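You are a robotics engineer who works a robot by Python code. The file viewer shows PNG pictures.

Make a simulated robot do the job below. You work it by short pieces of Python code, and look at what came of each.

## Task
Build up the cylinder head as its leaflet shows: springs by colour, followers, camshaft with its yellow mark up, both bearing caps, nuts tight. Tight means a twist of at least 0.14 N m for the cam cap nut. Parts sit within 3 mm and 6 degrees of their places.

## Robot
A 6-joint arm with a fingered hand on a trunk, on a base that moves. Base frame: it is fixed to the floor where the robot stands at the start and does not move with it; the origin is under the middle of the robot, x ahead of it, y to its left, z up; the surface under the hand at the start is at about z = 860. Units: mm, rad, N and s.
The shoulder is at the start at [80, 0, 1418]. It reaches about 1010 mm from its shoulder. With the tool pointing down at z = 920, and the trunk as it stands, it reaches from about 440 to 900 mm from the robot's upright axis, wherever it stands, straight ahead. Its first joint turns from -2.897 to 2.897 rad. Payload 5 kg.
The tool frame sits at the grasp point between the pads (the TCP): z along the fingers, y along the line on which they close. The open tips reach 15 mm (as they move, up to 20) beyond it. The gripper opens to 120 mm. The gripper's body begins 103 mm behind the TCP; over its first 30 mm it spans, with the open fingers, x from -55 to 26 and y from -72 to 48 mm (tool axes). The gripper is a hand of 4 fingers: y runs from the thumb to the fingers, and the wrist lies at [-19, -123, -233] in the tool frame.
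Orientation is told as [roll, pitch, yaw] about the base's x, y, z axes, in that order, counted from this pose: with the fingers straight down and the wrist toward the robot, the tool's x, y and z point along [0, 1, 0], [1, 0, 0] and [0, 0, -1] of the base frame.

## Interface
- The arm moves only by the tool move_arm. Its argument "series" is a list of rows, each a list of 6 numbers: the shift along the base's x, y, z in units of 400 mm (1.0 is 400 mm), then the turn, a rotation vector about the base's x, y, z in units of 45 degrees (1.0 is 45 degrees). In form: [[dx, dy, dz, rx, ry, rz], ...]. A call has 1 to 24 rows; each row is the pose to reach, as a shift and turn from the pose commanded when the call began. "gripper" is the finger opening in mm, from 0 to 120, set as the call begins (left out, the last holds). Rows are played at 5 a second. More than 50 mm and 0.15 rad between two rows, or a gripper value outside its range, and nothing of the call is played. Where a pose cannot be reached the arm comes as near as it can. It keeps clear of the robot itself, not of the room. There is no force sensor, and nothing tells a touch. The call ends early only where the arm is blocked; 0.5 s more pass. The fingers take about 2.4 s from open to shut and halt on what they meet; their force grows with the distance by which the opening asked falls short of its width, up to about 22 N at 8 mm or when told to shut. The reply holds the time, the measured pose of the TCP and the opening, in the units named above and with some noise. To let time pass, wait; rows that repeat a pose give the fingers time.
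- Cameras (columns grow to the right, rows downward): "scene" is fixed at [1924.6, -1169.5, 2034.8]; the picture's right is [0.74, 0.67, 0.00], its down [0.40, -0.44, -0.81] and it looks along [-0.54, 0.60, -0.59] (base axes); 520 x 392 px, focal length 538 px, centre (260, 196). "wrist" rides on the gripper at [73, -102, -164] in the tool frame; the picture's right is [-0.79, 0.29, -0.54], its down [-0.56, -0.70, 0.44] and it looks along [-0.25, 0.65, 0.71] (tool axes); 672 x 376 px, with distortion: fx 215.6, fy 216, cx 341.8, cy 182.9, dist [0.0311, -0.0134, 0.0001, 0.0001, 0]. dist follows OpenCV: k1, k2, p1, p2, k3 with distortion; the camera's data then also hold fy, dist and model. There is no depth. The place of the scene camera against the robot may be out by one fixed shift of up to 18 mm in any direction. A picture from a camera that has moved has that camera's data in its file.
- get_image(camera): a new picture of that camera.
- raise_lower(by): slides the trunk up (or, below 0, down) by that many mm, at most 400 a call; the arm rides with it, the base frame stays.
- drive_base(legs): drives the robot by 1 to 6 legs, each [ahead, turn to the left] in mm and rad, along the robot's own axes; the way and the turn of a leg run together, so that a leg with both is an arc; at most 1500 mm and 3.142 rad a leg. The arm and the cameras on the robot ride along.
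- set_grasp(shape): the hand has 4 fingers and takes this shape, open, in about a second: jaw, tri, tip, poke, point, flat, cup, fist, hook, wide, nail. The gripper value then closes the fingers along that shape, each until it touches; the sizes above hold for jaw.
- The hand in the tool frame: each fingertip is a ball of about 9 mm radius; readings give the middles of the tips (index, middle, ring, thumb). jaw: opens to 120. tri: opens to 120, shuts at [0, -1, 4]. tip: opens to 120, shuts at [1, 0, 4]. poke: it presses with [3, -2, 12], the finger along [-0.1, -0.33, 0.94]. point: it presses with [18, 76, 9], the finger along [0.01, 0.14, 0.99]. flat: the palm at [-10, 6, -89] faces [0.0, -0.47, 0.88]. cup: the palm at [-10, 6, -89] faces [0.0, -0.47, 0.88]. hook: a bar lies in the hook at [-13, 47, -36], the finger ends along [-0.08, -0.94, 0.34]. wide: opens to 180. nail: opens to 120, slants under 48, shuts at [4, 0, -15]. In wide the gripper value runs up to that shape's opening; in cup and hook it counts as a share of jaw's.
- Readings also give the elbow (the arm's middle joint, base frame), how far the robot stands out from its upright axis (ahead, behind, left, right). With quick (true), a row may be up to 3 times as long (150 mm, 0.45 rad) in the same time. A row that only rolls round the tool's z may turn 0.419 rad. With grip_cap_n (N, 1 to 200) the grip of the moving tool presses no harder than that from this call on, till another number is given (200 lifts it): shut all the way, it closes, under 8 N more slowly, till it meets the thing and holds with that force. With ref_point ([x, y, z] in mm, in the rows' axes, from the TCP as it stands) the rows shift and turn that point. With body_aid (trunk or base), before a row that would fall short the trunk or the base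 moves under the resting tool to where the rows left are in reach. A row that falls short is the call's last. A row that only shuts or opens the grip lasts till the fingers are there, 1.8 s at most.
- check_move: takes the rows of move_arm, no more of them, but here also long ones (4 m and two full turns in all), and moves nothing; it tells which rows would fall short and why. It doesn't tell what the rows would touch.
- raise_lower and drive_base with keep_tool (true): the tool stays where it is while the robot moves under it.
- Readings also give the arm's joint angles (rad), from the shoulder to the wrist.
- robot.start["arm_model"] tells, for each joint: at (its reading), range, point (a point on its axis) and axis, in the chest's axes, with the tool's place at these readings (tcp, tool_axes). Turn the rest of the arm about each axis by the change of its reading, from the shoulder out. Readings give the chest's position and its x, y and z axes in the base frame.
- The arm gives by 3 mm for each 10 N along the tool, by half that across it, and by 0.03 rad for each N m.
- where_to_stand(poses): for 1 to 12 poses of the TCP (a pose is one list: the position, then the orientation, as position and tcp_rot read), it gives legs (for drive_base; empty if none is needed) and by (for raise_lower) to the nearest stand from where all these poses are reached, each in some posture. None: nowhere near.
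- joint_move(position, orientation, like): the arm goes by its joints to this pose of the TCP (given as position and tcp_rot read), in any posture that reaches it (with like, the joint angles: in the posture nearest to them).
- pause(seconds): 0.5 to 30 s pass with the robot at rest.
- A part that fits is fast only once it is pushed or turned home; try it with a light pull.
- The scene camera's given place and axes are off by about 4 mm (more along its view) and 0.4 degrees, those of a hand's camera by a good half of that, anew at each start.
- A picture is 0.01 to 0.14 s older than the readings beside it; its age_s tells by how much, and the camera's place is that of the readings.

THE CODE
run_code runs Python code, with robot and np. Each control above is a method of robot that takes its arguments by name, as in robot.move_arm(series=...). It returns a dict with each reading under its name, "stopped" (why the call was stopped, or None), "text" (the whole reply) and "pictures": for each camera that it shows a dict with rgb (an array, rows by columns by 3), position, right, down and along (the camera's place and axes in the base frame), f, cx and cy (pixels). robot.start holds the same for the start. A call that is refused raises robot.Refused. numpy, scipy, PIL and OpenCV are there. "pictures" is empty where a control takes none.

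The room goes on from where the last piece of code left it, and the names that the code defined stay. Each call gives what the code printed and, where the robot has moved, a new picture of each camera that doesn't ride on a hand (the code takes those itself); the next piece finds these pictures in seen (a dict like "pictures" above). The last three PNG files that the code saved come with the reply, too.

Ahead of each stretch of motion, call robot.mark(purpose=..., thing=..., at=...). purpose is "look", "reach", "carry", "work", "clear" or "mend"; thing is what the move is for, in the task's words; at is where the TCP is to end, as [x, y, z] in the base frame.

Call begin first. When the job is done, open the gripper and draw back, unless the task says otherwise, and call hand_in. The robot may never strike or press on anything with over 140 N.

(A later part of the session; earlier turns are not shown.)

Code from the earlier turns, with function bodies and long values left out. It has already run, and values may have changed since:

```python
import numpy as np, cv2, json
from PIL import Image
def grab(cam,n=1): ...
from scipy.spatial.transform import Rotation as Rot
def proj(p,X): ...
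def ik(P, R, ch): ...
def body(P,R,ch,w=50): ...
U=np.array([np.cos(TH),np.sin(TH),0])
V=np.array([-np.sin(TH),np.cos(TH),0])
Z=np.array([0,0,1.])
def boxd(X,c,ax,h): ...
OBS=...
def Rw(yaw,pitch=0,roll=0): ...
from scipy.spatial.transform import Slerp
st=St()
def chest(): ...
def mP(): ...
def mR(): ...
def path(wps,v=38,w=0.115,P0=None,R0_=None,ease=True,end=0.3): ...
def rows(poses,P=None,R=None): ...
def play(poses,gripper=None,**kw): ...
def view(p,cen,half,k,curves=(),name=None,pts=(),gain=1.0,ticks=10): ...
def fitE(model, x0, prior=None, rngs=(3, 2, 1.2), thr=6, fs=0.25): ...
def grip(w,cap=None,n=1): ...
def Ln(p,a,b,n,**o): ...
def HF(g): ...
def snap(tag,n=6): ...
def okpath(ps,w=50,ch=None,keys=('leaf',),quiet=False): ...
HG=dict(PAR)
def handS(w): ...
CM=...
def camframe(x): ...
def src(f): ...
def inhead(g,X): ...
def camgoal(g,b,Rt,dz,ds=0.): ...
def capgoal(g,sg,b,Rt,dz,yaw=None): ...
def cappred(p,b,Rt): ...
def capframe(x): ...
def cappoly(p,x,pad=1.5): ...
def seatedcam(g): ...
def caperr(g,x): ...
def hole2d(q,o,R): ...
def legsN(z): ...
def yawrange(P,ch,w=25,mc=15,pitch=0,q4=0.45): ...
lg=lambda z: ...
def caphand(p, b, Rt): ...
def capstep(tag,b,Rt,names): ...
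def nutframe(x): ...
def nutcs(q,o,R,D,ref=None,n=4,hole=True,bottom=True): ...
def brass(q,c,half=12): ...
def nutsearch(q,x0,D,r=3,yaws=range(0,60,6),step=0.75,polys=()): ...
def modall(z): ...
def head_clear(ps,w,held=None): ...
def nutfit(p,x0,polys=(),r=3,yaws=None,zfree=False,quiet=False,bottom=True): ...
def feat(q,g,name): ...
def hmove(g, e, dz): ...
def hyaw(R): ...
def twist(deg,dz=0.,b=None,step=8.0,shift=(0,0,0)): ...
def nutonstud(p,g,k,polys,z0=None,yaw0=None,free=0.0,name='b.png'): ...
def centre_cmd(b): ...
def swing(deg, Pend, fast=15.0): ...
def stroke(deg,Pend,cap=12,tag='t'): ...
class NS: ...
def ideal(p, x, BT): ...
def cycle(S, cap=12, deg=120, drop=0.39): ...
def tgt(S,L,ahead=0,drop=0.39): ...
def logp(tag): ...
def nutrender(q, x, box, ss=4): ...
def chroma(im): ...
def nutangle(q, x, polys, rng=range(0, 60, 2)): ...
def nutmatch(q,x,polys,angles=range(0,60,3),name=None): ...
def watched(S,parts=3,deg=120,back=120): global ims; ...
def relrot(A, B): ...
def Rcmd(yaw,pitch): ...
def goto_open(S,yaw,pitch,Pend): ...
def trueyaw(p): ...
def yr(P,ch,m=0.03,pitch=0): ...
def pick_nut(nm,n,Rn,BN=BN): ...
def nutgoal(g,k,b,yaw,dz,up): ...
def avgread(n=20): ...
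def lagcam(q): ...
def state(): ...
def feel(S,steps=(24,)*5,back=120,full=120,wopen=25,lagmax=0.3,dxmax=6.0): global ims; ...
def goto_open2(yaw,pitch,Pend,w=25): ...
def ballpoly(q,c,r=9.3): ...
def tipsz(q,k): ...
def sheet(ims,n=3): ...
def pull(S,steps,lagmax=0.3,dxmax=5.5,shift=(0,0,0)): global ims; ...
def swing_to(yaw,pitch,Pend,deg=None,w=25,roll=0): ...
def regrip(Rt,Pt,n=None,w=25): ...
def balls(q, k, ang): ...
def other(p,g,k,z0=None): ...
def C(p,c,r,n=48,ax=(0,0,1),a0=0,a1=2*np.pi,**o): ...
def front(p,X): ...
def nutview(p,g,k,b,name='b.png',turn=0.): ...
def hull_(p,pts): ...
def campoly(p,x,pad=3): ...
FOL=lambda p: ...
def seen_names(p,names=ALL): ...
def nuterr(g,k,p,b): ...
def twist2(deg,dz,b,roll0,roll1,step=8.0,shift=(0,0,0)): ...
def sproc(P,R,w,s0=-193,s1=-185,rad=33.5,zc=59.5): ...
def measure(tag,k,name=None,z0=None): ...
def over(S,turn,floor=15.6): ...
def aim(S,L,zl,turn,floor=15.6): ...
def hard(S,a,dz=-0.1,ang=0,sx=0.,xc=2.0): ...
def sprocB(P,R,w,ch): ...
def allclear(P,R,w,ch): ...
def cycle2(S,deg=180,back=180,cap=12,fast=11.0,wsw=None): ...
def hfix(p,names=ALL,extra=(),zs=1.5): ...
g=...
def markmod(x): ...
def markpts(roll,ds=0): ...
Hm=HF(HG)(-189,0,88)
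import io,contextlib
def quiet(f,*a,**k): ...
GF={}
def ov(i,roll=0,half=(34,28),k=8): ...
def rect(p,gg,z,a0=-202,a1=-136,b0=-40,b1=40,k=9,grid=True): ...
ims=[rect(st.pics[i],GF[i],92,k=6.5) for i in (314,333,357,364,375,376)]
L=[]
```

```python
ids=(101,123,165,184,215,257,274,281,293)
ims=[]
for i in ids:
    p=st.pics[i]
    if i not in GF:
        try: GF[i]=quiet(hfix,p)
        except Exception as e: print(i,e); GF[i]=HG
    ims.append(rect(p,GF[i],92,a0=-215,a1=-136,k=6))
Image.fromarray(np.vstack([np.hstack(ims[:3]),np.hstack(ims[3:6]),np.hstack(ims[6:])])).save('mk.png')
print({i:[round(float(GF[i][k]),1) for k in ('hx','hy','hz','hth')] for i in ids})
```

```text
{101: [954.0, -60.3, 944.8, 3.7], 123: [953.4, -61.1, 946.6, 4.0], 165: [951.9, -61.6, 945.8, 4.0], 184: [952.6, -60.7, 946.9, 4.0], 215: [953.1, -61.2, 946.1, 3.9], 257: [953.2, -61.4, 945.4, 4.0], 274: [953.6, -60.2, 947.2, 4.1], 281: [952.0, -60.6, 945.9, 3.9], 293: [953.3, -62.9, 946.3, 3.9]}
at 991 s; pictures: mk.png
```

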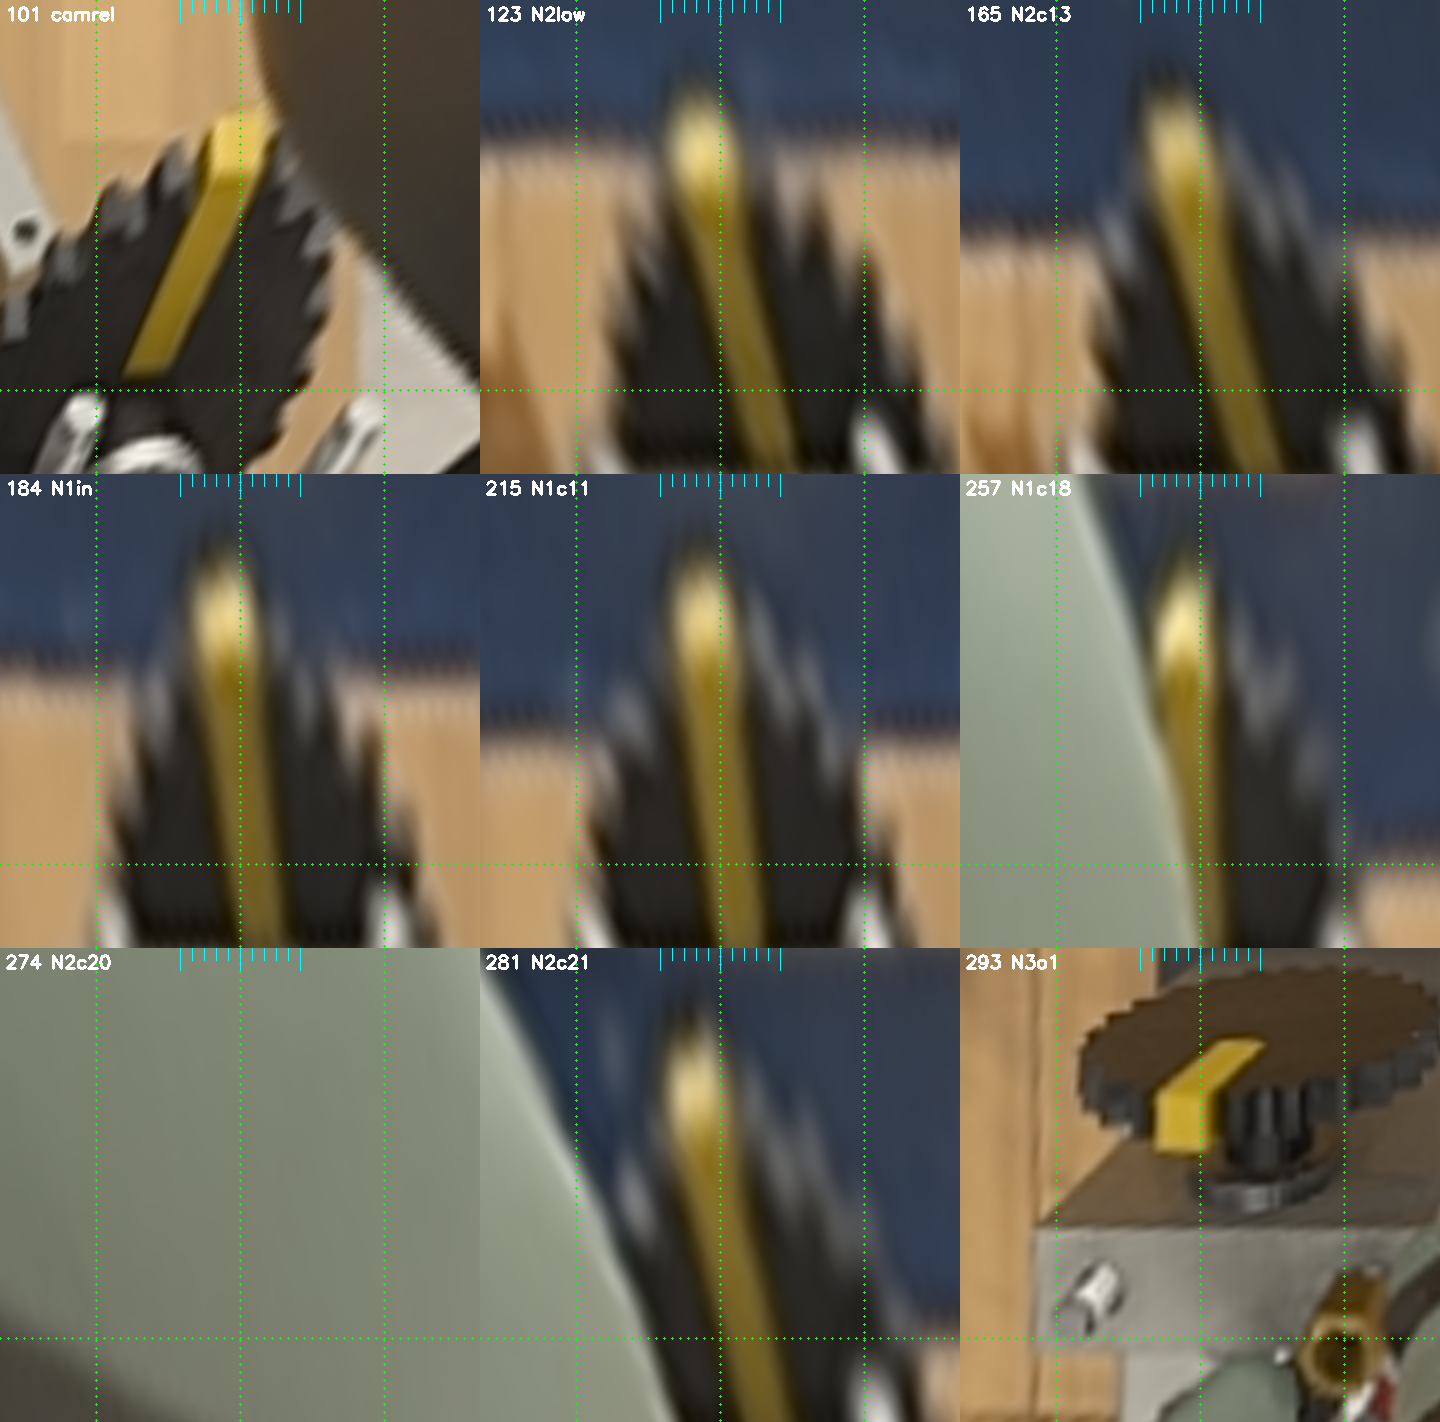

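```python
YL=dict(chan=lambda im:(im[...,0]+im[...,1])/2-im[...,2])
def markcv(p,o,R,M):
    mw,m0,m1,si,so=M  # inner and outer face of the mark
    P=lambda a,s,r:o+R@[a,s,r]; c=R.T@(np.array(p['position'])-o); ins=c[1]>-189
    sv,sb_=(si,si-1.0) if ins else (so,so+1.0); sf_=so if ins else si; sd=np.sign(c[0]) if abs(c[0])>mw else 0
    out=[]
    for sg in (-1,1):
        s_=sb_ if sg==sd else sv
        out.append(Ln(p,P(sg*mw,s_,m0+1),P(sg*mw,s_,m1-3),9,**YL))
        if sg!=sd: out.append(Ln(p,P(sg*mw,si,m1),P(sg*mw,so,m1),4,**YL))
    out.append(Ln(p,P(-mw,sf_,m1),P(mw,sf_,m1),4,**YL))
    if not ins or c[1]>-20: out.append(Ln(p,P(-mw,sv,m0),P(mw,sv,m0),3,**YL))
    return out
def getG(i):
    if i not in GF:
        try: GF[i]=quiet(hfix,st.pics[i])
        except Exception as e: print(i,e); GF[i]=HG
    return GF[i]
M0=np.array([4.0,12,33,-184,-194.])
def rollfit(ids,r0=-6,M=M0,sb=0.7):
    n=len(ids)
    def fr(x,j):
        gg=getG(ids[j]); xx=seatedcam(gg); xx[5]=x[0]; o,R=camframe(xx); d=x[6+3*j:9+3*j]; return o+d[0]*U+d[1]*V+d[2]*Z,R
    def mod(x):
        out=[]
        for j,i in enumerate(ids): out+=markcv(st.pics[i],*fr(x,j),x[1:6])
        return out
    x0=np.r_[r0,M,np.zeros(3*n)]
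    x,r,k=fitE(mod,x0,lambda x:np.r_[(x[1:6]-M)/0.5*0.3,x[6:]/np.tile([sb,1.0,0.7],n)*0.3],rngs=(2.5,1.5,1.2))
    print(ids[0],st.pics[ids[0]]['tag'],'roll %.1f'%x[0],'M',x[1:6].round(2),'shift',x[6:].reshape(-1,3).mean(0).round(2),'res %.2f'%r,k); return x,mod(x)
for sb in (0.7,5):
  for ids in ([99,100,101],[122,123,134,137],[183,184,187,193],[208,214,215],[280,281,282],[292,293,295,296],[310,311,313,314],[332,333,335,336],[353,354,356,357],[361,362,363,364],[370,372,373,375],[376]):
    x,cv=rollfit(ids,r0=-3 if ids[0]<110 else -6,sb=sb)
  print()
```

```text
99 camlow2 roll -2.6 M [   3.94   11.65   34.28 -183.99 -192.94] shift [ 0.7   0.27 -0.06] res 0.02 82
122 N2over roll -4.3 M [   4.16   12.21   33.3  -182.71 -194.22] shift [-0.21 -0.05  0.25] res 0.09 133
183 N1low roll -4.2 M [   4.21   12.03   33.01 -183.85 -195.56] shift [-0.15  0.03  0.01] res 0.06 133
208 N1s9 roll -4.5 M [   4.19   11.93   33.04 -183.84 -195.64] shift [-0.13  0.06 -0.03] res 0.03 101
280 N2s21 roll -5.0 M [   4.17   12.11   33.3  -183.69 -194.28] shift [-0.4   0.01  0.21] res 0.04 101
292 N3t1 roll -4.5 M [   3.83   12.     35.06 -183.   -191.87] shift [0.03 0.26 0.05] res 0.08 133
310 N3t7 roll -4.6 M [   3.87   11.83   34.5  -183.31 -192.23] shift [ 0.21  0.33 -0.  ] res 0.06 133
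Traceback (most recent call last):
  File "code331", line 34, in <module>
    x,cv=rollfit(ids,r0=-3 if ids[0]<110 else -6,sb=sb)
         ~~~~~~~^^^^^^^^^^^^^^^^^^^^^^^^^^^^^^^^^^^^^^^
  File "code331", line 30, in rollfit
    x,r,k=fitE(mod,x0,lambda x:np.r_[(x[1:6]-M)/0.5*0.3,x[6:]/np.tile([sb,1.0,0.7],n)*0.3],rngs=(2.5,1.5,1.2))
          ~~~~^^^^^^^^^^^^^^^^^^^^^^^^^^^^^^^^^^^^^^^^^^^^^^^^^^^^^^^^^^^^^^^^^^^^^^^^^^^^^^^^^^^^^^^^^^^^^^^^
  File "code16", line 33, in fitE
    o=least_squares(f,x,loss='cauchy',f_scale=fs*max(1,rng/1.5),diff_step=None,x_scale=1.0); x=o.x
  File "code16", line 30, in f
    r=[((proj(p,X)-e)*n).sum(1)[w>thr] for (p,X,_,_),(e,n,w) in zip(model(x),E)]
         ~~~~~~~~~^~
ValueError: operands could not be broadcast together with shapes (9,2) (4,2)
at 991 s; pictures: none, as the robot has not moved
```

```python
def markcv(p,o,R,M,c):
    mw,m0,m1,si,so=M
    P=lambda a,s,r:o+R@[a,s,r]; ins=c[1]>-189
    sv,sb_=(si,si-1.0) if ins else (so,so+1.0); sf_=so if ins else si; sd=np.sign(c[0]) if abs(c[0])>8 else 0
    out=[]
    for sg in (-1,1):
        s_=sb_ if sg==sd else sv
        out.append(Ln(p,P(sg*mw,s_,m0+1),P(sg*mw,s_,m1-3),9,**YL))
        if sg!=sd: out.append(Ln(p,P(sg*mw,si,m1),P(sg*mw,so,m1),4,**YL))
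    out.append(Ln(p,P(-mw,sf_,m1),P(mw,sf_,m1),4,**YL))
    if not ins or c[1]>-20: out.append(Ln(p,P(-mw,sv,m0),P(mw,sv,m0),3,**YL))
    return out
M0=np.array([4.0,12,34,-183.5,-192.5])
def rollfit(ids,r0=-6,M=M0,sb=0.7):
    n=len(ids); cs=[]
    for i in ids:
        xx=seatedcam(getG(i)); xx[5]=r0; o,R=camframe(xx); cs.append(R.T@(np.array(st.pics[i]['position'])-o))
    def fr(x,j):
        gg=getG(ids[j]); xx=seatedcam(gg); xx[5]=x[0]; o,R=camframe(xx); d=x[6+3*j:9+3*j]; return o+d[0]*U+d[1]*V+d[2]*Z,R
    def mod(x):
        out=[]
        for j,i in enumerate(ids): out+=markcv(st.pics[i],*fr(x,j),x[1:6],cs[j])
        return out
    x0=np.r_[r0,M,np.zeros(3*n)]
    x,r,k=fitE(mod,x0,lambda x:np.r_[(x[1:6]-M)/0.3*0.3,x[6:]/np.tile([sb,1.0,0.7],n)*0.3],rngs=(2.5,1.5,1.2))
    print(ids[0],st.pics[ids[0]]['tag'],'roll %.1f'%x[0],'M',x[1:6].round(2),'shift',x[6:].reshape(-1,3).mean(0).round(2),'res %.2f'%r,k); return x,mod(x)
for sb in (0.7,5):
  for ids in ([99,100,101],[122,123,134,137],[208,214,215],[280,281,282],[292,293,295,296],[310,311,313,314],[332,333,335,336],[353,354,356,357],[360,361,362],[363,364],[365,366,367,368,369],[370,372,373,375],[376]):
    x,cv=rollfit(ids,r0=-3 if ids[0]<110 else -6,sb=sb)
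  print()
```

```text
99 camlow2 roll -2.7 M [   3.93   11.83   34.34 -183.49 -192.48] shift [0.37 0.52 0.7 ] res 0.03 91
122 N2over roll -3.8 M [   4.15   12.91   34.02 -181.25 -192.56] shift [-0.05 -0.07  0.17] res 0.08 133
208 N1s9 roll -3.9 M [   4.16   12.01   34.01 -183.4  -192.58] shift [-0.29  0.05  0.01] res 0.09 101
280 N2s21 roll -4.7 M [   4.14   12.23   33.93 -183.38 -192.59] shift [-0.39  0.05  0.1 ] res 0.07 101
292 N3t1 roll -4.4 M [   3.83   12.     35.01 -183.47 -192.34] shift [0.01 0.72 0.1 ] res 0.08 133
310 N3t7 roll -4.8 M [   3.88   11.83   34.39 -183.44 -192.42] shift [0.26 0.51 0.01] res 0.08 133
332 N4t1 roll -5.4 M [   4.     11.94   34.23 -183.2  -192.5 ] shift [0.05 0.47 0.1 ] res 0.06 133
353 N4t7 roll -5.9 M [   3.99   11.97   34.1  -183.24 -192.51] shift [0.09 0.42 0.1 ] res 0.08 133
360 N4p9_42 roll -6.4 M [   3.94   12.     34.05 -183.51 -192.5 ] shift [-0.2  -0.01  0.1 ] res 0.09 92
363 N4p9_92 roll -6.6 M [   3.89   12.     33.97 -183.48 -192.47] shift [ 0.02  0.37 -0.09] res 0.09 57
365 N4s10 roll -5.9 M [   3.82   12.     34.12 -183.54 -192.41] shift [-0.38  0.12  0.09] res 0.09 150
370 N4s11 roll -6.5 M [   3.84   12.     34.05 -183.5  -192.41] shift [-0.3   0.27  0.05] res 0.10 121
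376 final roll -4.3 M [   4.21   11.96   34.02 -183.2  -192.6 ] shift [-0.07  0.82 -0.08] res 0.09 37

99 camlow2 roll -2.8 M [   3.94   11.82   34.3  -183.49 -192.5 ] shift [0.62 0.06 0.45] res 0.03 91
122 N2over roll -2.8 M [   4.16   12.09   33.94 -183.37 -192.64] shift [-0.95 -0.02  0.04] res 0.08 133
208 N1s9 roll -3.4 M [   4.17   12.     34.01 -183.43 -192.57] shift [-0.49  0.    0.01] res 0.07 101
280 N2s21 roll -3.8 M [   4.14   12.14   33.91 -183.43 -192.59] shift [-0.83 -0.04  0.05] res 0.08 101
292 N3t1 roll -4.4 M [   3.84   12.01   35.03 -183.47 -192.34] shift [0.01 0.71 0.09] res 0.07 133
310 N3t7 roll -5.1 M [   3.87   11.94   34.37 -183.42 -192.45] shift [0.47 0.46 0.09] res 0.05 133
332 N4t1 roll -5.5 M [   4.     11.95   34.18 -183.18 -192.5 ] shift [0.06 0.47 0.11] res 0.05 133
353 N4t7 roll -5.9 M [   3.99   11.98   34.1  -183.22 -192.51] shift [0.1 0.4 0.1] res 0.07 133
360 N4p9_42 roll -6.1 M [   3.94   12.     34.02 -183.56 -192.46] shift [-0.39 -0.08  0.06] res 0.09 92
363 N4p9_92 roll -6.6 M [   3.88   12.     33.97 -183.48 -192.47] shift [ 0.02  0.37 -0.07] res 0.08 57
365 N4s10 roll -5.3 M [   3.81   12.     34.01 -183.64 -192.38] shift [-0.8  -0.02  0.02] res 0.09 150
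370 N4s11 roll -6.0 M [   3.84   12.     33.97 -183.56 -192.38] shift [-0.67  0.14 -0.04] res 0.09 121
376 final roll -4.1 M [   4.2    11.96   34.02 -183.32 -192.59] shift [-0.26  0.91 -0.13] res 0.09 37
at 991 s; pictures: none, as the robot has not moved
```

```python
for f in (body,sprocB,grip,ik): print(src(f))
Hh=HF(g); Sc=Hh(-188,0,59.7); print(Sc)
def capclear(P,R,w):
    H=HF(HG); q,S=body(P,R,chest(),w); X=S[:,:3]; r=S[:,3]
    B=[(H(sg*150,0,40),[36,11,40]) for sg in (-1,1)]+[(H(sg*150,sb*24,86),[7.5,7.5,6]) for sg in (-1,1) for sb in (-1,1)]+[(H(0,0,60),[21,116,21])]
    c=[(boxd(X,o,[U,V,Z],np.array(h,float))-r).min() for o,h in B]
    d=X-H(-188,0,59.7); ax=np.abs(d@V)-4.5; rad=np.hypot(d@U,d[:,2])-34; ds=np.hypot(np.maximum(ax,0),np.maximum(rad,0))+np.minimum(np.maximum(ax,rad),0)-r
    return round(min(c),1),round((boxd(X,*OBS['head'])-r).min(),1),np.sort(ds)[:5].round(1),q.round(2)
for pit in (-10,-3.3,3.3,10):
    for w in (90,66):
        R=Rot.from_rotvec(V*np.radians(pit)).as_matrix()@Rw(183.9); print(pit,w,capclear(Sc+[0,0,4],R,w))
```

```text
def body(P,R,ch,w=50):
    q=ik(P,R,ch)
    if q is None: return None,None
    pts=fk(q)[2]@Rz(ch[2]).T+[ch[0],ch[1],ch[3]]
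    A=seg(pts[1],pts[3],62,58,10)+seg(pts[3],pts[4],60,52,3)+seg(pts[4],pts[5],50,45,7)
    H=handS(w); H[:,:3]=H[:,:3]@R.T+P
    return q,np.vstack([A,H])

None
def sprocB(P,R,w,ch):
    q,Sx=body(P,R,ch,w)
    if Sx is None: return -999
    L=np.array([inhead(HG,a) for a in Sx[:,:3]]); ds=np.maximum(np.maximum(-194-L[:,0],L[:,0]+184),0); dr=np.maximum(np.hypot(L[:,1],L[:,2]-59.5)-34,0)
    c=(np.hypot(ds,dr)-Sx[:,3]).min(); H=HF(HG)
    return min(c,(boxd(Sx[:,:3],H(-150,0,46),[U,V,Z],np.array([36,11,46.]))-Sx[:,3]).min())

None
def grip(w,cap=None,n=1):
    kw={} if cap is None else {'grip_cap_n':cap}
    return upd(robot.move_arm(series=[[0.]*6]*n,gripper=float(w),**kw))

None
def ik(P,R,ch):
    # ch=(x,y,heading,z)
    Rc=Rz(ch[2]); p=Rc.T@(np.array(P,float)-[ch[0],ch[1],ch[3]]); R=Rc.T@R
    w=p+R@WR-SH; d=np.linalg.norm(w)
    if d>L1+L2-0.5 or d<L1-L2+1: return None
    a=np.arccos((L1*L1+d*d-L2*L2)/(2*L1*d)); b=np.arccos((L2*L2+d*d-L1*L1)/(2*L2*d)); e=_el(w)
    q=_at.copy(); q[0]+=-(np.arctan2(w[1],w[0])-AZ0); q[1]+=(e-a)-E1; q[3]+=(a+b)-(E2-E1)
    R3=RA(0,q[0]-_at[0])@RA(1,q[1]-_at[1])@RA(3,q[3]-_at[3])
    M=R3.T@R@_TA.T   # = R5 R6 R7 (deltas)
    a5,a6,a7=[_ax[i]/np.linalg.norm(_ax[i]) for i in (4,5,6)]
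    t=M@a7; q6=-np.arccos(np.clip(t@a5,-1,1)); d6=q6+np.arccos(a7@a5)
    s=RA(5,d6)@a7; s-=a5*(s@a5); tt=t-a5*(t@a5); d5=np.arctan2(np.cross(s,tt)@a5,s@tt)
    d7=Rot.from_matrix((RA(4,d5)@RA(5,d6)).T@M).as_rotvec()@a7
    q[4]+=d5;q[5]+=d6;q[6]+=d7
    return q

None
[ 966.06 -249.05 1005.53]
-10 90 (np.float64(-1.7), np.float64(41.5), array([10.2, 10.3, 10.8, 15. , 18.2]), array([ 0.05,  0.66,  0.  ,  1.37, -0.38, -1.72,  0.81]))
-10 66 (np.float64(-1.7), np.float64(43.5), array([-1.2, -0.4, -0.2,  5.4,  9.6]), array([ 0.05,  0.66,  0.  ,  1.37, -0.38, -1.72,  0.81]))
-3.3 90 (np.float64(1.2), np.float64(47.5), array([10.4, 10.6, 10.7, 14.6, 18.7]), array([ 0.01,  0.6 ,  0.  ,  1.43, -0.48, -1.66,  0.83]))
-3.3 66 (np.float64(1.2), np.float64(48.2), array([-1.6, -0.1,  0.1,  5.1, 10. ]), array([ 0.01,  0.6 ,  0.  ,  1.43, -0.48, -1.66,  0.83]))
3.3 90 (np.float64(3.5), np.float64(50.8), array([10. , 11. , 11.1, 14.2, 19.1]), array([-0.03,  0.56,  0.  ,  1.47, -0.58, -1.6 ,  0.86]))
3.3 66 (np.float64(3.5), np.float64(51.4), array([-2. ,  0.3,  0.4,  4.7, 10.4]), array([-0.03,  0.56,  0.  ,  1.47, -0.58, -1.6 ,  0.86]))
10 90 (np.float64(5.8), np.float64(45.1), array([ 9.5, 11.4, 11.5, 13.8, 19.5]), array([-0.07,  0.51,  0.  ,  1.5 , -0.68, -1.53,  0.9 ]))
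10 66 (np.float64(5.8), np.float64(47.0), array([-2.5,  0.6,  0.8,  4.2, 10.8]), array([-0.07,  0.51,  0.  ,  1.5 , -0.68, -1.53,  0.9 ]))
at 991 s; pictures: none, as the robot has not moved
```

```python
def Rs(pit,lean): return Rot.from_rotvec(V*np.radians(pit)).as_matrix()@Rot.from_rotvec(U*np.radians(lean)).as_matrix()@Rw(183.9)
for lean in (10,15,20,25):
  for pit in (-3.3,3.3,9):
    R=Rs(pit,lean); Pg=Sc-R@[0,0,4.]; print(lean,pit,R[:,2].round(2),capclear(Pg,R,66),capclear(Pg,R,90)[:2])
print(handS(66).round(0))
```

```text
10 -3.3 [ 0.04  0.18 -0.98] (np.float64(7.1), np.float64(50.1), array([-1.8,  0. ,  0.2,  4.7, 10. ]), array([-0.03,  0.69,  0.  ,  1.27, -0.58, -1.71,  0.78])) (np.float64(7.1), np.float64(49.5))
10 3.3 [-0.07  0.17 -0.98] (np.float64(7.2), np.float64(51.4), array([-1.8,  0. ,  0.2,  4.7, 10. ]), array([-0.07,  0.64,  0.  ,  1.31, -0.68, -1.66,  0.82])) (np.float64(9.3), np.float64(50.8))
10 9 [-0.17  0.16 -0.97] (np.float64(7.0), np.float64(47.5), array([-1.8, -0. ,  0.1,  4.8, 10. ]), array([-0.1 ,  0.6 ,  0.  ,  1.34, -0.77, -1.61,  0.86])) (np.float64(11.3), np.float64(45.8))
15 -3.3 [ 0.04  0.26 -0.96] (np.float64(7.5), np.float64(51.1), array([-1.8, -0.1,  0.1,  4.6, 10. ]), array([-0.05,  0.74,  0.  ,  1.17, -0.63, -1.73,  0.76])) (np.float64(10.6), np.float64(50.4))
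15 3.3 [-0.07  0.25 -0.96] (np.float64(7.4), np.float64(51.4), array([-1.8, -0.1,  0.1,  4.6, 10. ]), array([-0.08,  0.69,  0.  ,  1.22, -0.73, -1.68,  0.8 ])) (np.float64(12.7), np.float64(50.7))
15 9 [-0.17  0.25 -0.95] (np.float64(7.2), np.float64(47.5), array([-1.8, -0.1,  0.1,  4.7, 10. ]), array([-0.11,  0.65,  0.  ,  1.25, -0.82, -1.64,  0.84])) (np.float64(13.4), np.float64(45.8))
20 -3.3 [ 0.03  0.35 -0.94] (np.float64(7.8), np.float64(52.1), array([-1.8, -0.2,  0. ,  4.6, 10.1]), array([-0.06,  0.79,  0.  ,  1.06, -0.68, -1.74,  0.75])) (np.float64(14.3), np.float64(51.4))
20 3.3 [-0.08  0.34 -0.94] (np.float64(7.6), np.float64(51.4), array([-1.8, -0.2, -0. ,  4.6, 10.1]), array([-0.1 ,  0.74,  0.  ,  1.11, -0.78, -1.7 ,  0.79])) (np.float64(14.2), np.float64(50.7))
20 9 [-0.17  0.33 -0.93] (np.float64(7.4), np.float64(47.5), array([-1.8, -0.2, -0. ,  4.7, 10.1]), array([-0.13,  0.7 ,  0.  ,  1.14, -0.87, -1.67,  0.84])) (np.float64(13.5), np.float64(45.8))
25 -3.3 [ 0.02  0.43 -0.9 ] (np.float64(8.2), np.float64(51.6), array([-1.8, -0.3, -0.1,  4.7, 10.2]), array([-0.08,  0.84,  0.  ,  0.94, -0.73, -1.74,  0.75])) (np.float64(14.8), np.float64(51.0))
25 3.3 [-0.08  0.42 -0.9 ] (np.float64(8.0), np.float64(51.3), array([-1.8, -0.4, -0.2,  4.7, 10.2]), array([-0.11,  0.79,  0.  ,  0.99, -0.82, -1.71,  0.79])) (np.float64(14.4), np.float64(50.7))
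25 9 [-0.17  0.41 -0.9 ] (np.float64(7.7), np.float64(47.5), array([-1.8, -0.4, -0.2,  4.7, 10.2]), array([-0.14,  0.76,  0.  ,  1.02, -0.91, -1.69,  0.84])) (np.float64(13.7), np.float64(45.8))
[[  11.   42.    4.   10.]
 [  11.   52.  -12.   10.]
 [  11.   61.  -28.   11.]
 [  11.   61.  -28.   11.]
 [  10.   53.  -47.   12.]
 [   8.   46.  -66.   12.]
 [   7.   38.  -85.   13.]
 [ -11.   42.    4.   10.]
 [ -11.   52.  -12.   10.]
 [ -11.   61.  -28.   11.]
 [ -11.   61.  -28.   11.]
 [ -12.   53.  -47.   12.]
 [ -14.   46.  -66.   12.]
 [ -15.   38.  -85.   13.]
 [ -35.   20.  -42.   11.]
 [ -34.   -5.  -50.   10.]
 [ -36.   32.  -65.   11.]
 [ -36.   36.  -85.   13.]
 [   0.  -42.    4.   10.]
 [   1.  -47.  -12.   11.]
 [   2.  -51.  -29.   11.]
 [   3.  -56.  -45.   12.]
 [   3.  -56.  -45.   13.]
 [   4.  -54.  -67.   16.]
 [   4.  -52.  -88.   19.]
 [   5.  -50. -110.   22.]
 [   4.   25. -100.   24.]
 [   4.   -2. -117.   25.]
 [   4.  -28. -133.   27.]
 [   4.  -55. -150.   28.]
 [ -34.   25. -100.   24.]
 [ -34.   -2. -117.   25.]
 [ -34.  -28. -133.   27.]
 [ -34.  -55. -150.   28.]
 [ -19.  -65. -158.   42.]
 [ -19.  -84. -183.   43.]
 [ -19. -104. -208.   44.]
 [ -19. -123. -233.   45.]
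 [  73. -102. -164.   24.]
 [  50. -105. -185.   20.]]
at 991 s; pictures: none, as the robot has not moved
```

```python
Rg=Rs(-3.3,15); GP=np.array([0,-1,4.5]); Pg=Sc-Rg@GP
off=mP()-st.P; print(off)
Ph=Pg-Rg[:,2]*58-[1.5,1.0,-4]
ps=path([(np.array([975,-215,1125.]),Rw(205,-3,6)),(Ph,Rg)],v=42,w=0.14)
ok=okpath(ps,90); hc=head_clear(ps,90); print(hc); t=robot.check_move(series=rows(ps))['text']; print(t)
print([round(hyaw(R)) for _,R in ps], [np.round(R[:,2],2).tolist() for _,R in ps])
```

```text
[ 2.3  0.3 -5.6]
rows 11 clear 124 q4min 1.16 q6min -1.81 maxdq 0.2
[114, 112, 108, 98, 87, 76, 63, 49, 37, 29, 25]
every row is in reach
fingertips at the last pose, as now bent (base frame): [[905.0, -268.0, 1057.0], [965.0, -269.0, 1122.0], [966.0, -250.0, 1137.0], [1024.0, -260.0, 1065.0]]
[240, 235, 227, 220, 213, 205, 200, 195, 189, 186, 184] [[-0.12, -0.23, -0.96], [-0.11, -0.21, -0.97], [-0.09, -0.18, -0.98], [-0.06, -0.16, -0.99], [-0.04, -0.14, -0.99], [-0.0, -0.12, -0.99], [-0.01, -0.02, -1.0], [-0.0, 0.08, -1.0], [0.01, 0.17, -0.98], [0.03, 0.23, -0.97], [0.04, 0.26, -0.96]]
at 991 s; pictures: scene
```

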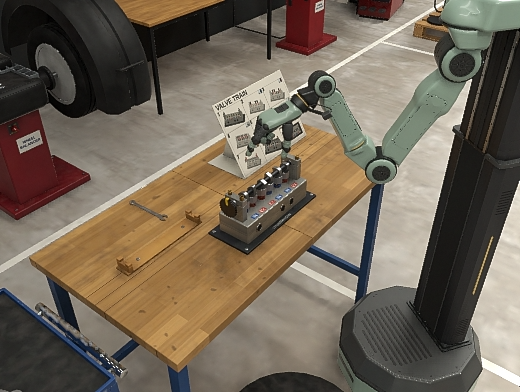

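```python
Rm=Slerp([0,1],Rot.from_matrix([st.R,Rg]))(0.68).as_matrix()
ps=path([(np.array([972,-235,1118.]),Rm),(Ph,Rg)],v=42,w=0.14)
ok=okpath(ps,90); hc=head_clear(ps,90); print(hc); t=robot.check_move(series=rows(ps))['text']
assert ok and min(hc)>15 and 'would fall' not in t
robot.mark(purpose='mend',thing='camshaft: turn its yellow mark upright',at=[float(v) for v in Pg])
r=play(ps,gripper=88); print(r['text']); print(mP()-st.P)
p=snap('Shover',8); i=p['id']; gg=getG(i); print([round(float(gg[k]),2) for k in ('hx','hy','hz','hth')])
x,cv=rollfit([i]); x,cv=rollfit([i],sb=5)
Image.fromarray(cv2.resize(p['rgb'],None,fx=2,fy=2,interpolation=cv2.INTER_CUBIC)).save('w.png')
Image.fromarray(ov(i,roll=x[0],half=(50,42),k=10)).save('mk.png')
```

```text
rows 11 clear 125 q4min 1.16 q6min -1.81 maxdq 0.17
[115, 114, 112, 102, 90, 78, 66, 54, 40, 30, 25]
time: 993.3
position: [962.3, -264.7, 1065.9]
tcp_rot: [-0.263, 0.059, -3.077]
gripper_width: 90.9
shape: tip
fingertips: [[-0.3, 52.1, 5.8], [-11.8, -4.6, -55.3], [-33.1, -7.8, -64.6], [0.0, -54.6, 4.3]]
joint angles: [-0.052, 0.824, 0.0, 1.175, -0.644, -1.806, 0.716]
elbow: [1225.6, -7.4, 1198.6]
joints allow a turn about the tool's z of: [0.698, -2.094]
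trunk travel left (down, up): [-725.0, 115.0]
robot x, y, heading: [1415.5, 349.7, -2.107]
stands out: [829.0, 296.0, 338.0, 338.0]
chest position: [1414.3, 348.2, 1444.9]
chest axes: [[-0.5045, -0.8634, 0.0], [0.8634, -0.5045, 0.0001], [-0.0001, 0.0001, 1.0]]
[ 1.05  1.8  -3.85]
[953.32, -61.92, 946.44, 3.84]
377 Shover roll -5.8 M [   3.81   11.98   34.03 -183.44 -192.52] shift [0.17 0.54 0.07] res 0.08 37
377 Shover roll -6.0 M [   3.81   11.99   34.04 -183.42 -192.54] shift [0.35 0.45 0.14] res 0.06 37
at 993 s; pictures: scene, w.png, mk.png
```

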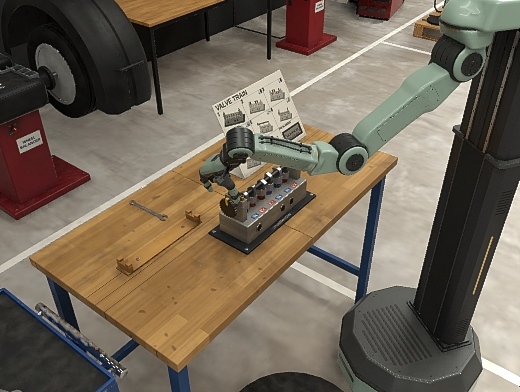

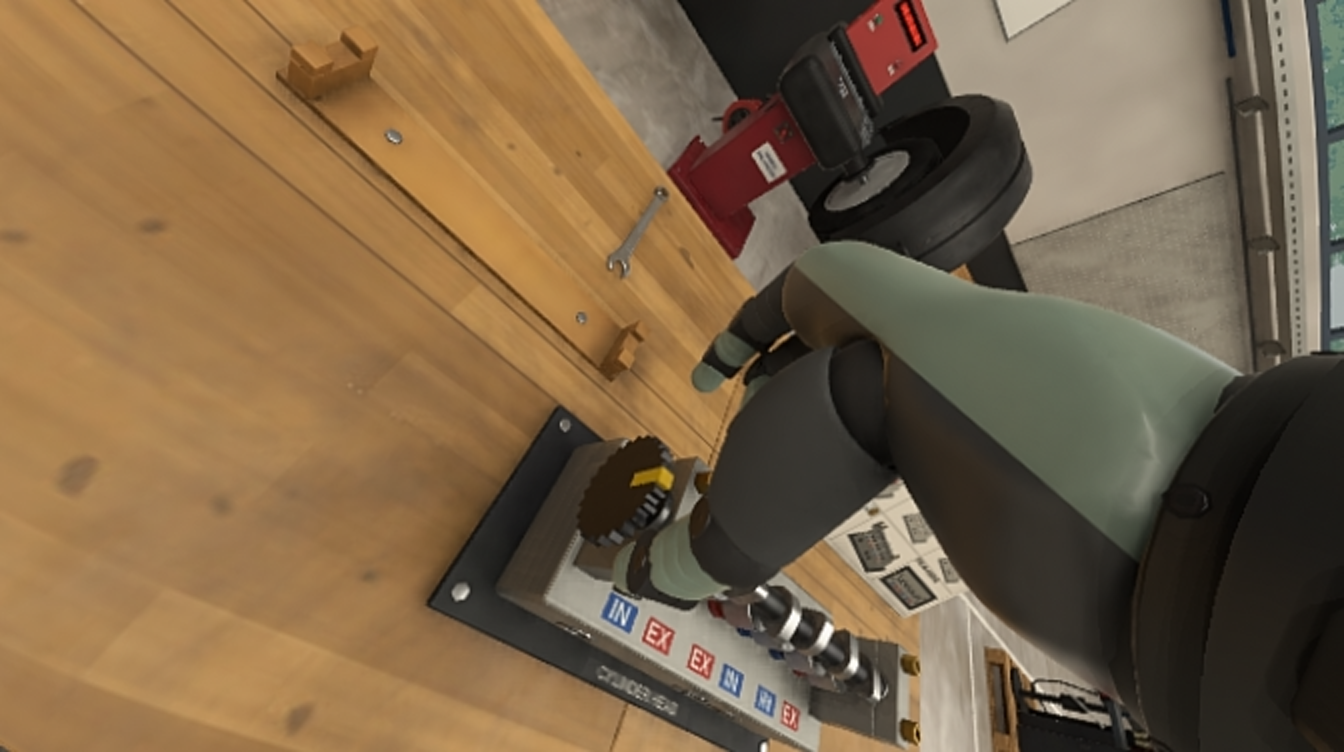

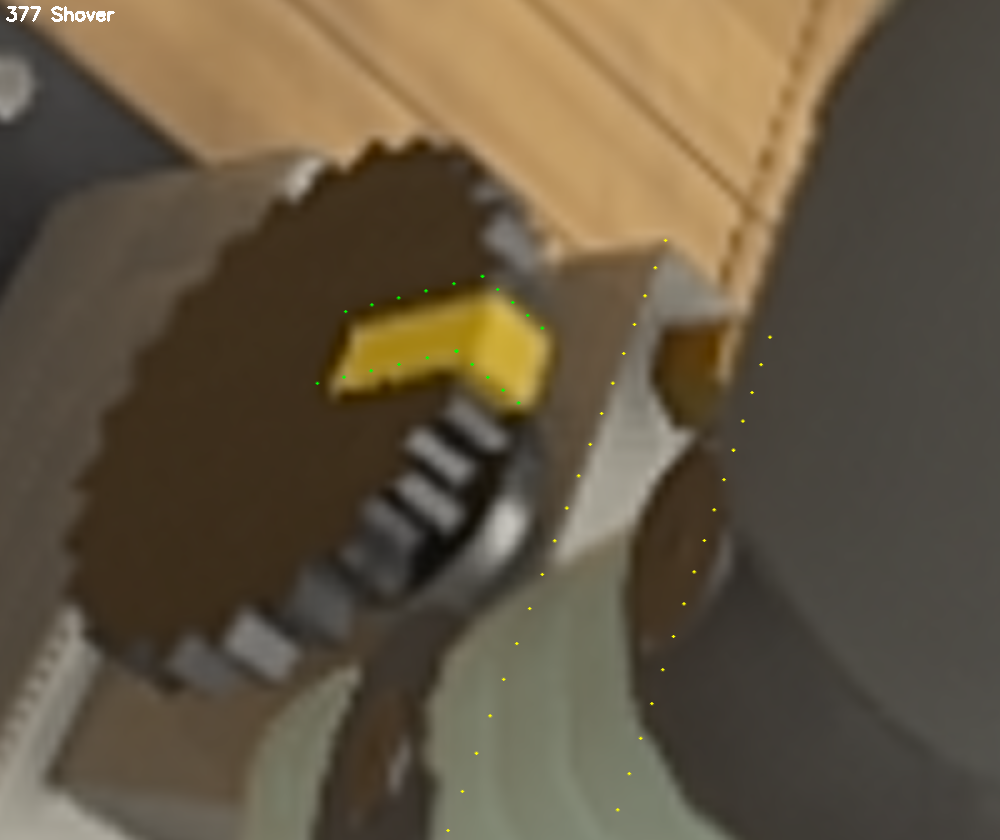

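```python
Sc=HF(gg)(-187.5,0.2,59.7); off=mP()-st.P
Pg=Sc-mR()@GP; Pc=Pg-off; print(Sc,Pg,Pc)
ps=path([(Pc,Rg)],v=22)
print([capclear(p_+off,R_,88)[:3] for p_,R_ in ps])
robot.mark(purpose='mend',thing='camshaft: pinch its sprocket',at=[float(v) for v in Pg])
r=play(ps); tips=np.array(r['fingertips']); T=mP()+tips[[0,3]]@mR().T; print([inhead(gg,t_).round(1) for t_ in T], mP()-st.P)
mid=inhead(gg,T.mean(0))
if not r['stopped'] and abs(mid[0]+187.5)<1.6 and abs(mid[1])<2:
    r=grip(52,cap=8,n=2); print(r['text'])
    tips=np.array(r['fingertips']); T=mP()+tips[[0,3]]@mR().T; print([inhead(gg,t_).round(1) for t_ in T], mP()-st.P)
p=snap('Sheld',8); i=p['id']; g2=getG(i); print([round(float(g2[k]),2) for k in ('hx','hy','hz','hth')])
x,cv=rollfit([i]); x,cv=rollfit([i],sb=5)
Image.fromarray(ov(i,roll=x[0],half=(75,70),k=6)).save('mk.png')
```

```text
[ 966.09 -248.98 1006.14] [ 964.91 -250.23 1010.42] [ 963.87 -252.03 1014.26]
[(np.float64(34.9), np.float64(102.1), array([28.9, 31.6, 32.2, 42.4, 47.2])), (np.float64(26.6), np.float64(88.7), array([20.2, 23.1, 23.7, 32.4, 37.9])), (np.float64(18.4), np.float64(69.6), array([11.2, 14. , 14.6, 20.4, 26.7])), (np.float64(15.6), np.float64(57.2), array([ 8.6, 11.1, 11.4, 14.6, 21.2])), (np.float64(11.5), np.float64(51.5), array([ 8.2, 10.8, 10.8, 12.8, 18.6]))]
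[array([-186.2,  -52.2,   54.6]), array([-187.1,   54.2,   62.2])] [ 1.53  2.43 -4.66]
time: 997.3
position: [965.5, -249.7, 1009.6]
tcp_rot: [-0.261, 0.059, -3.077]
gripper_width: 60.4
shape: tip
fingertips: [[0.2, 38.9, 4.9], [-10.5, -3.0, -69.3], [-32.9, -5.1, -77.9], [0.3, -40.6, 3.3]]
joint angles: [-0.047, 0.735, 0.0, 1.175, -0.632, -1.731, 0.766]
elbow: [1234.1, 12.9, 1171.4]
joints allow a turn about the tool's z of: [0.698, -2.094]
trunk travel left (down, up): [-725.0, 115.0]
robot x, y, heading: [1415.5, 349.7, -2.107]
stands out: [814.0, 296.0, 338.0, 338.0]
chest position: [1413.0, 346.1, 1445.3]
chest axes: [[-0.5045, -0.8634, -0.0004], [0.8634, -0.5045, 0.0003], [-0.0005, -0.0002, 1.0]]
[array([-187. ,  -39. ,   56.1]), array([-187.7,   40.3,   62.3])] [ 1.63  2.33 -4.66]
[953.29, -60.5, 946.07, 3.84]
378 Sheld roll -6.8 M [   3.67   12.02   34.   -183.5  -192.48] shift [-0.03  0.28  0.1 ] res 0.08 29
378 Sheld roll -6.6 M [   3.67   12.02   34.   -183.5  -192.48] shift [-0.12  0.29  0.09] res 0.08 29
at 997 s; pictures: scene, mk.png
```

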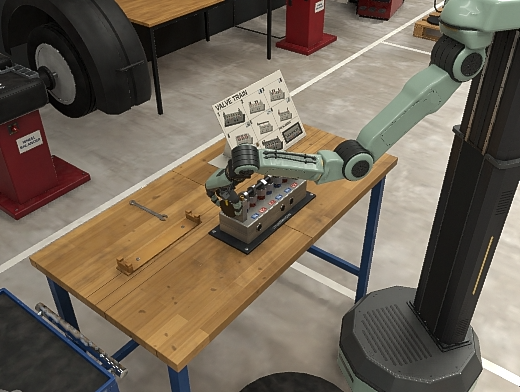

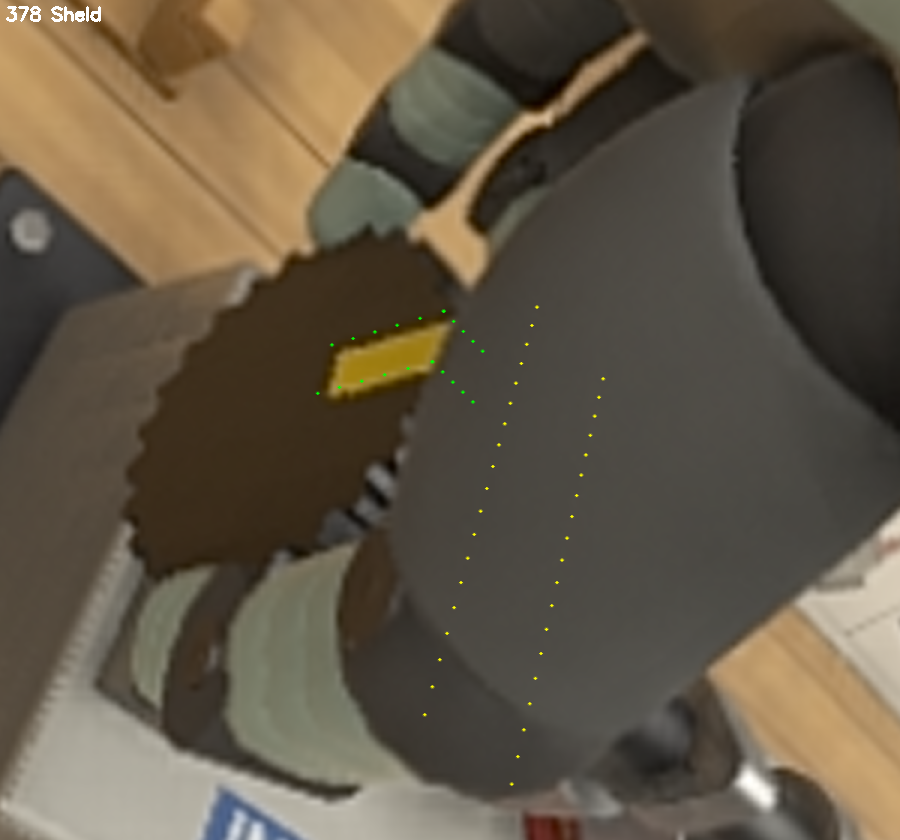

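```python
off=mP()-st.P; cen=T.mean(0)-off; Pa,Ra=st.P.copy(),st.R.copy(); Rm0=mR()
def turnS(angs):
    out=[]
    for a_ in angs:
        Q=Rot.from_rotvec(V*np.radians(a_)).as_matrix(); out.append((cen+Q@(Pa-cen),Q@Ra))
    return out
ps=turnS([1.2,3.4,5.8,7.2]); print([capclear(p_+off,R_,62)[:2] for p_,R_ in ps])
robot.mark(purpose='mend',thing='camshaft: turn its yellow mark upright',at=[float(v) for v in ps[-1][0]+off])
r=play(ps); print(r['text'][:260]); print('turned',np.degrees(Rot.from_matrix(mR()@Rm0.T).as_rotvec())@np.array([U,V,Z]).T)
tips=np.array(r['fingertips']); T2=mP()+tips[[0,3]]@mR().T; print([inhead(gg,t_).round(1) for t_ in T2], mP()-st.P)
p=snap('Sturn',8); i=p['id']; g2=getG(i); print([round(float(g2[k]),2) for k in ('hx','hy','hz','hth')])
x,cv=rollfit([i],r0=0); x,cv=rollfit([i],r0=0,sb=5)
Image.fromarray(np.hstack([ov(378,roll=0,half=(62,62),k=6),ov(i,roll=0,half=(62,62),k=6)])).save('mk.png')
```

```text
[(np.float64(6.6), np.float64(52.2)), (np.float64(6.6), np.float64(53.7)), (np.float64(6.5), np.float64(52.1)), (np.float64(6.5), np.float64(51.2))]
time: 998.3
position: [966.3, -250.6, 1009.7]
tcp_rot: [-0.263, -0.066, -3.074]
gripper_width: 60.3
shape: tip
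fingertips: [[0.2, 38.9, 4.9], [-10.5, -3.0, -69.3], [-32.9, -5.1, -77.9], [0.3, -40.6, 3.3]]
joint angles: [-0.086, 0.686, 0.0, 1.223, -0.738, -1.68
turned [0.15 7.16 0.17]
[array([-188.1,  -38.8,   61.1]), array([-188.5,   40.6,   57.3])] [ 1.93  1.39 -4.67]
[952.89, -61.61, 946.62, 4.06]
379 Sturn roll -0.6 M [   3.6    11.98   34.   -183.5  -192.49] shift [ 0.17  0.09 -0.13] res 0.06 29
379 Sturn roll -0.7 M [   3.59   12.     34.   -183.5  -192.5 ] shift [ 0.32  0.01 -0.02] res 0.02 29
at 998 s; pictures: scene, mk.png
```

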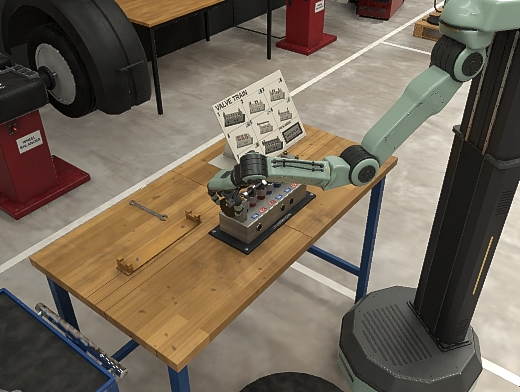

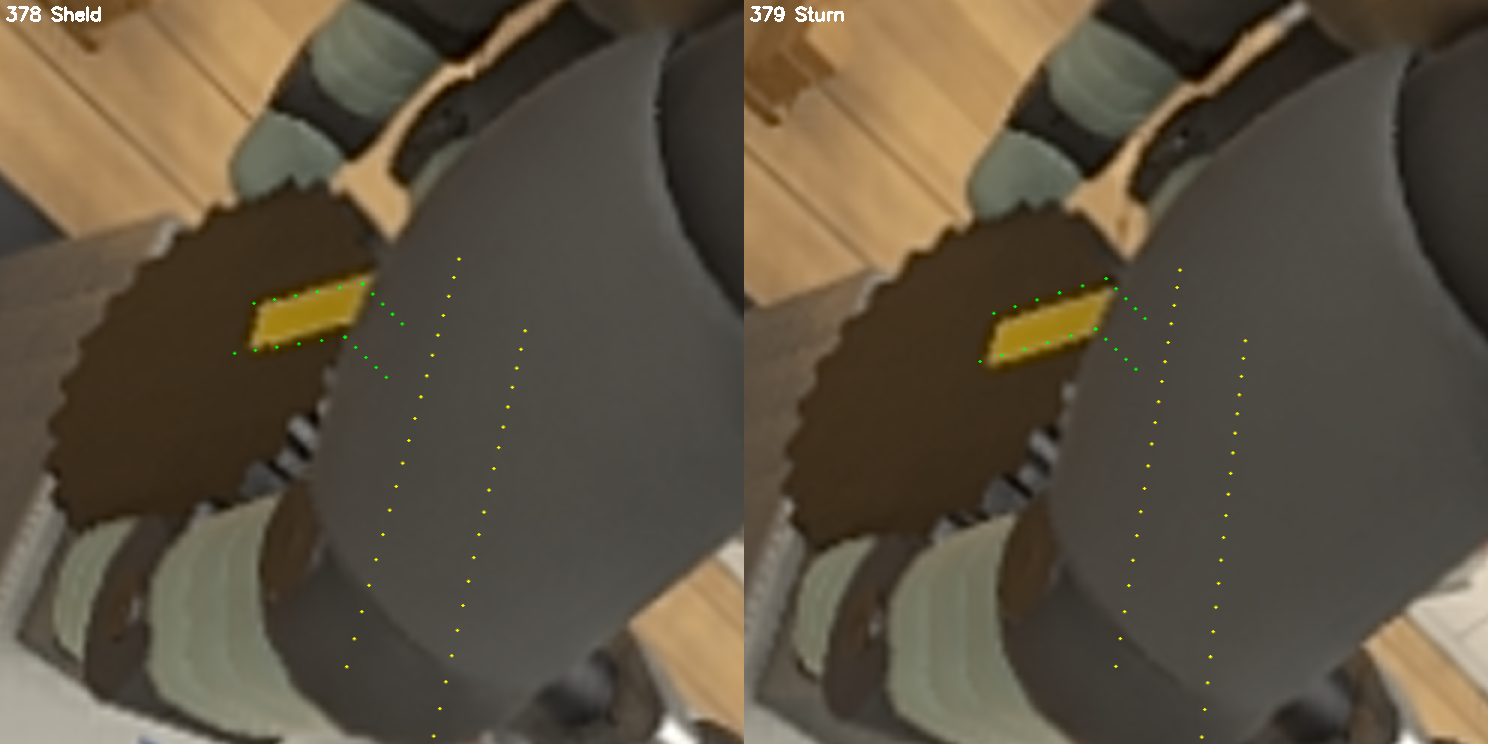

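```python
P1=st.P-st.R[:,2]*55; Pe=st.P+np.array([25,-25,135.]); Re=Rs(12,10)
ps=path([(P1,None),(Pe,Re)],v=38)
ok=okpath(ps,86); print([capclear(p_+off,R_,84)[2][0] for p_,R_ in ps], head_clear(ps,86)); t=robot.check_move(series=rows(ps))['text']; print(t)
assert ok and 'would fall' not in t
robot.mark(purpose='clear',thing='camshaft',at=[float(v) for v in Pe])
r=grip(84); print(r['gripper_width'])
r=play(ps); print(r['text'][:200])
p=snap('Sdone',10); i=p['id']; g2=getG(i); print([round(float(g2[k]),2) for k in ('hx','hy','hz','hth')])
x,cv=rollfit([i],r0=0); x,cv=rollfit([i],r0=-3,sb=5); x,cv=rollfit([i],r0=3,sb=2)
Image.fromarray(ov(i,roll=0,half=(45,40),k=11)).save('mk.png')
Image.fromarray(cv2.resize(p['rgb'],None,fx=2,fy=2,interpolation=cv2.INTER_CUBIC)).save('w.png')
sf2=grab('scene',12); _=view(sf2,np.array([952,-70,980.]),(70,55),9,name='fin_s.png',ticks=0)
```

```text
rows 6 clear 167 q4min 1.23 q6min -1.81 maxdq 0.08
[np.float64(7.6), np.float64(18.0), np.float64(44.2), np.float64(73.9), np.float64(93.3), np.float64(102.2)] [7, 10, 35, 67, 87, 96]
every row is in reach
fingertips at the last pose, as now bent (base frame): [[953.0, -278.0, 1148.0], [1009.0, -276.0, 1213.0], [1013.0, -255.0, 1224.0], [1031.0, -273.0, 1133.0]]
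82.2
time: 1002.1
position: [992.2, -274.8, 1145.7]
tcp_rot: [-0.17, -0.211, -3.075]
gripper_width: 82.3
shape: tip
fingertips: [[-0.1, 50.6, 5.1], [-10.9, -4.5, -55.6], [-33.1, -7.8, -65.4], [-0.1, -52.7,
[953.12, -61.31, 945.75, 3.94]
380 Sdone roll -1.6 M [   3.92   11.96   34.06 -183.17 -192.61] shift [0.04 0.35 0.09] res 0.06 37
380 Sdone roll -1.8 M [   3.93   11.96   34.06 -183.07 -192.6 ] shift [0.25 0.26 0.1 ] res 0.07 37
380 Sdone roll -1.9 M [   3.94   11.96   34.06 -183.23 -192.62] shift [0.16 0.36 0.11] res 0.06 37
at 1002 s; pictures: scene, mk.png, w.png, fin_s.png
```

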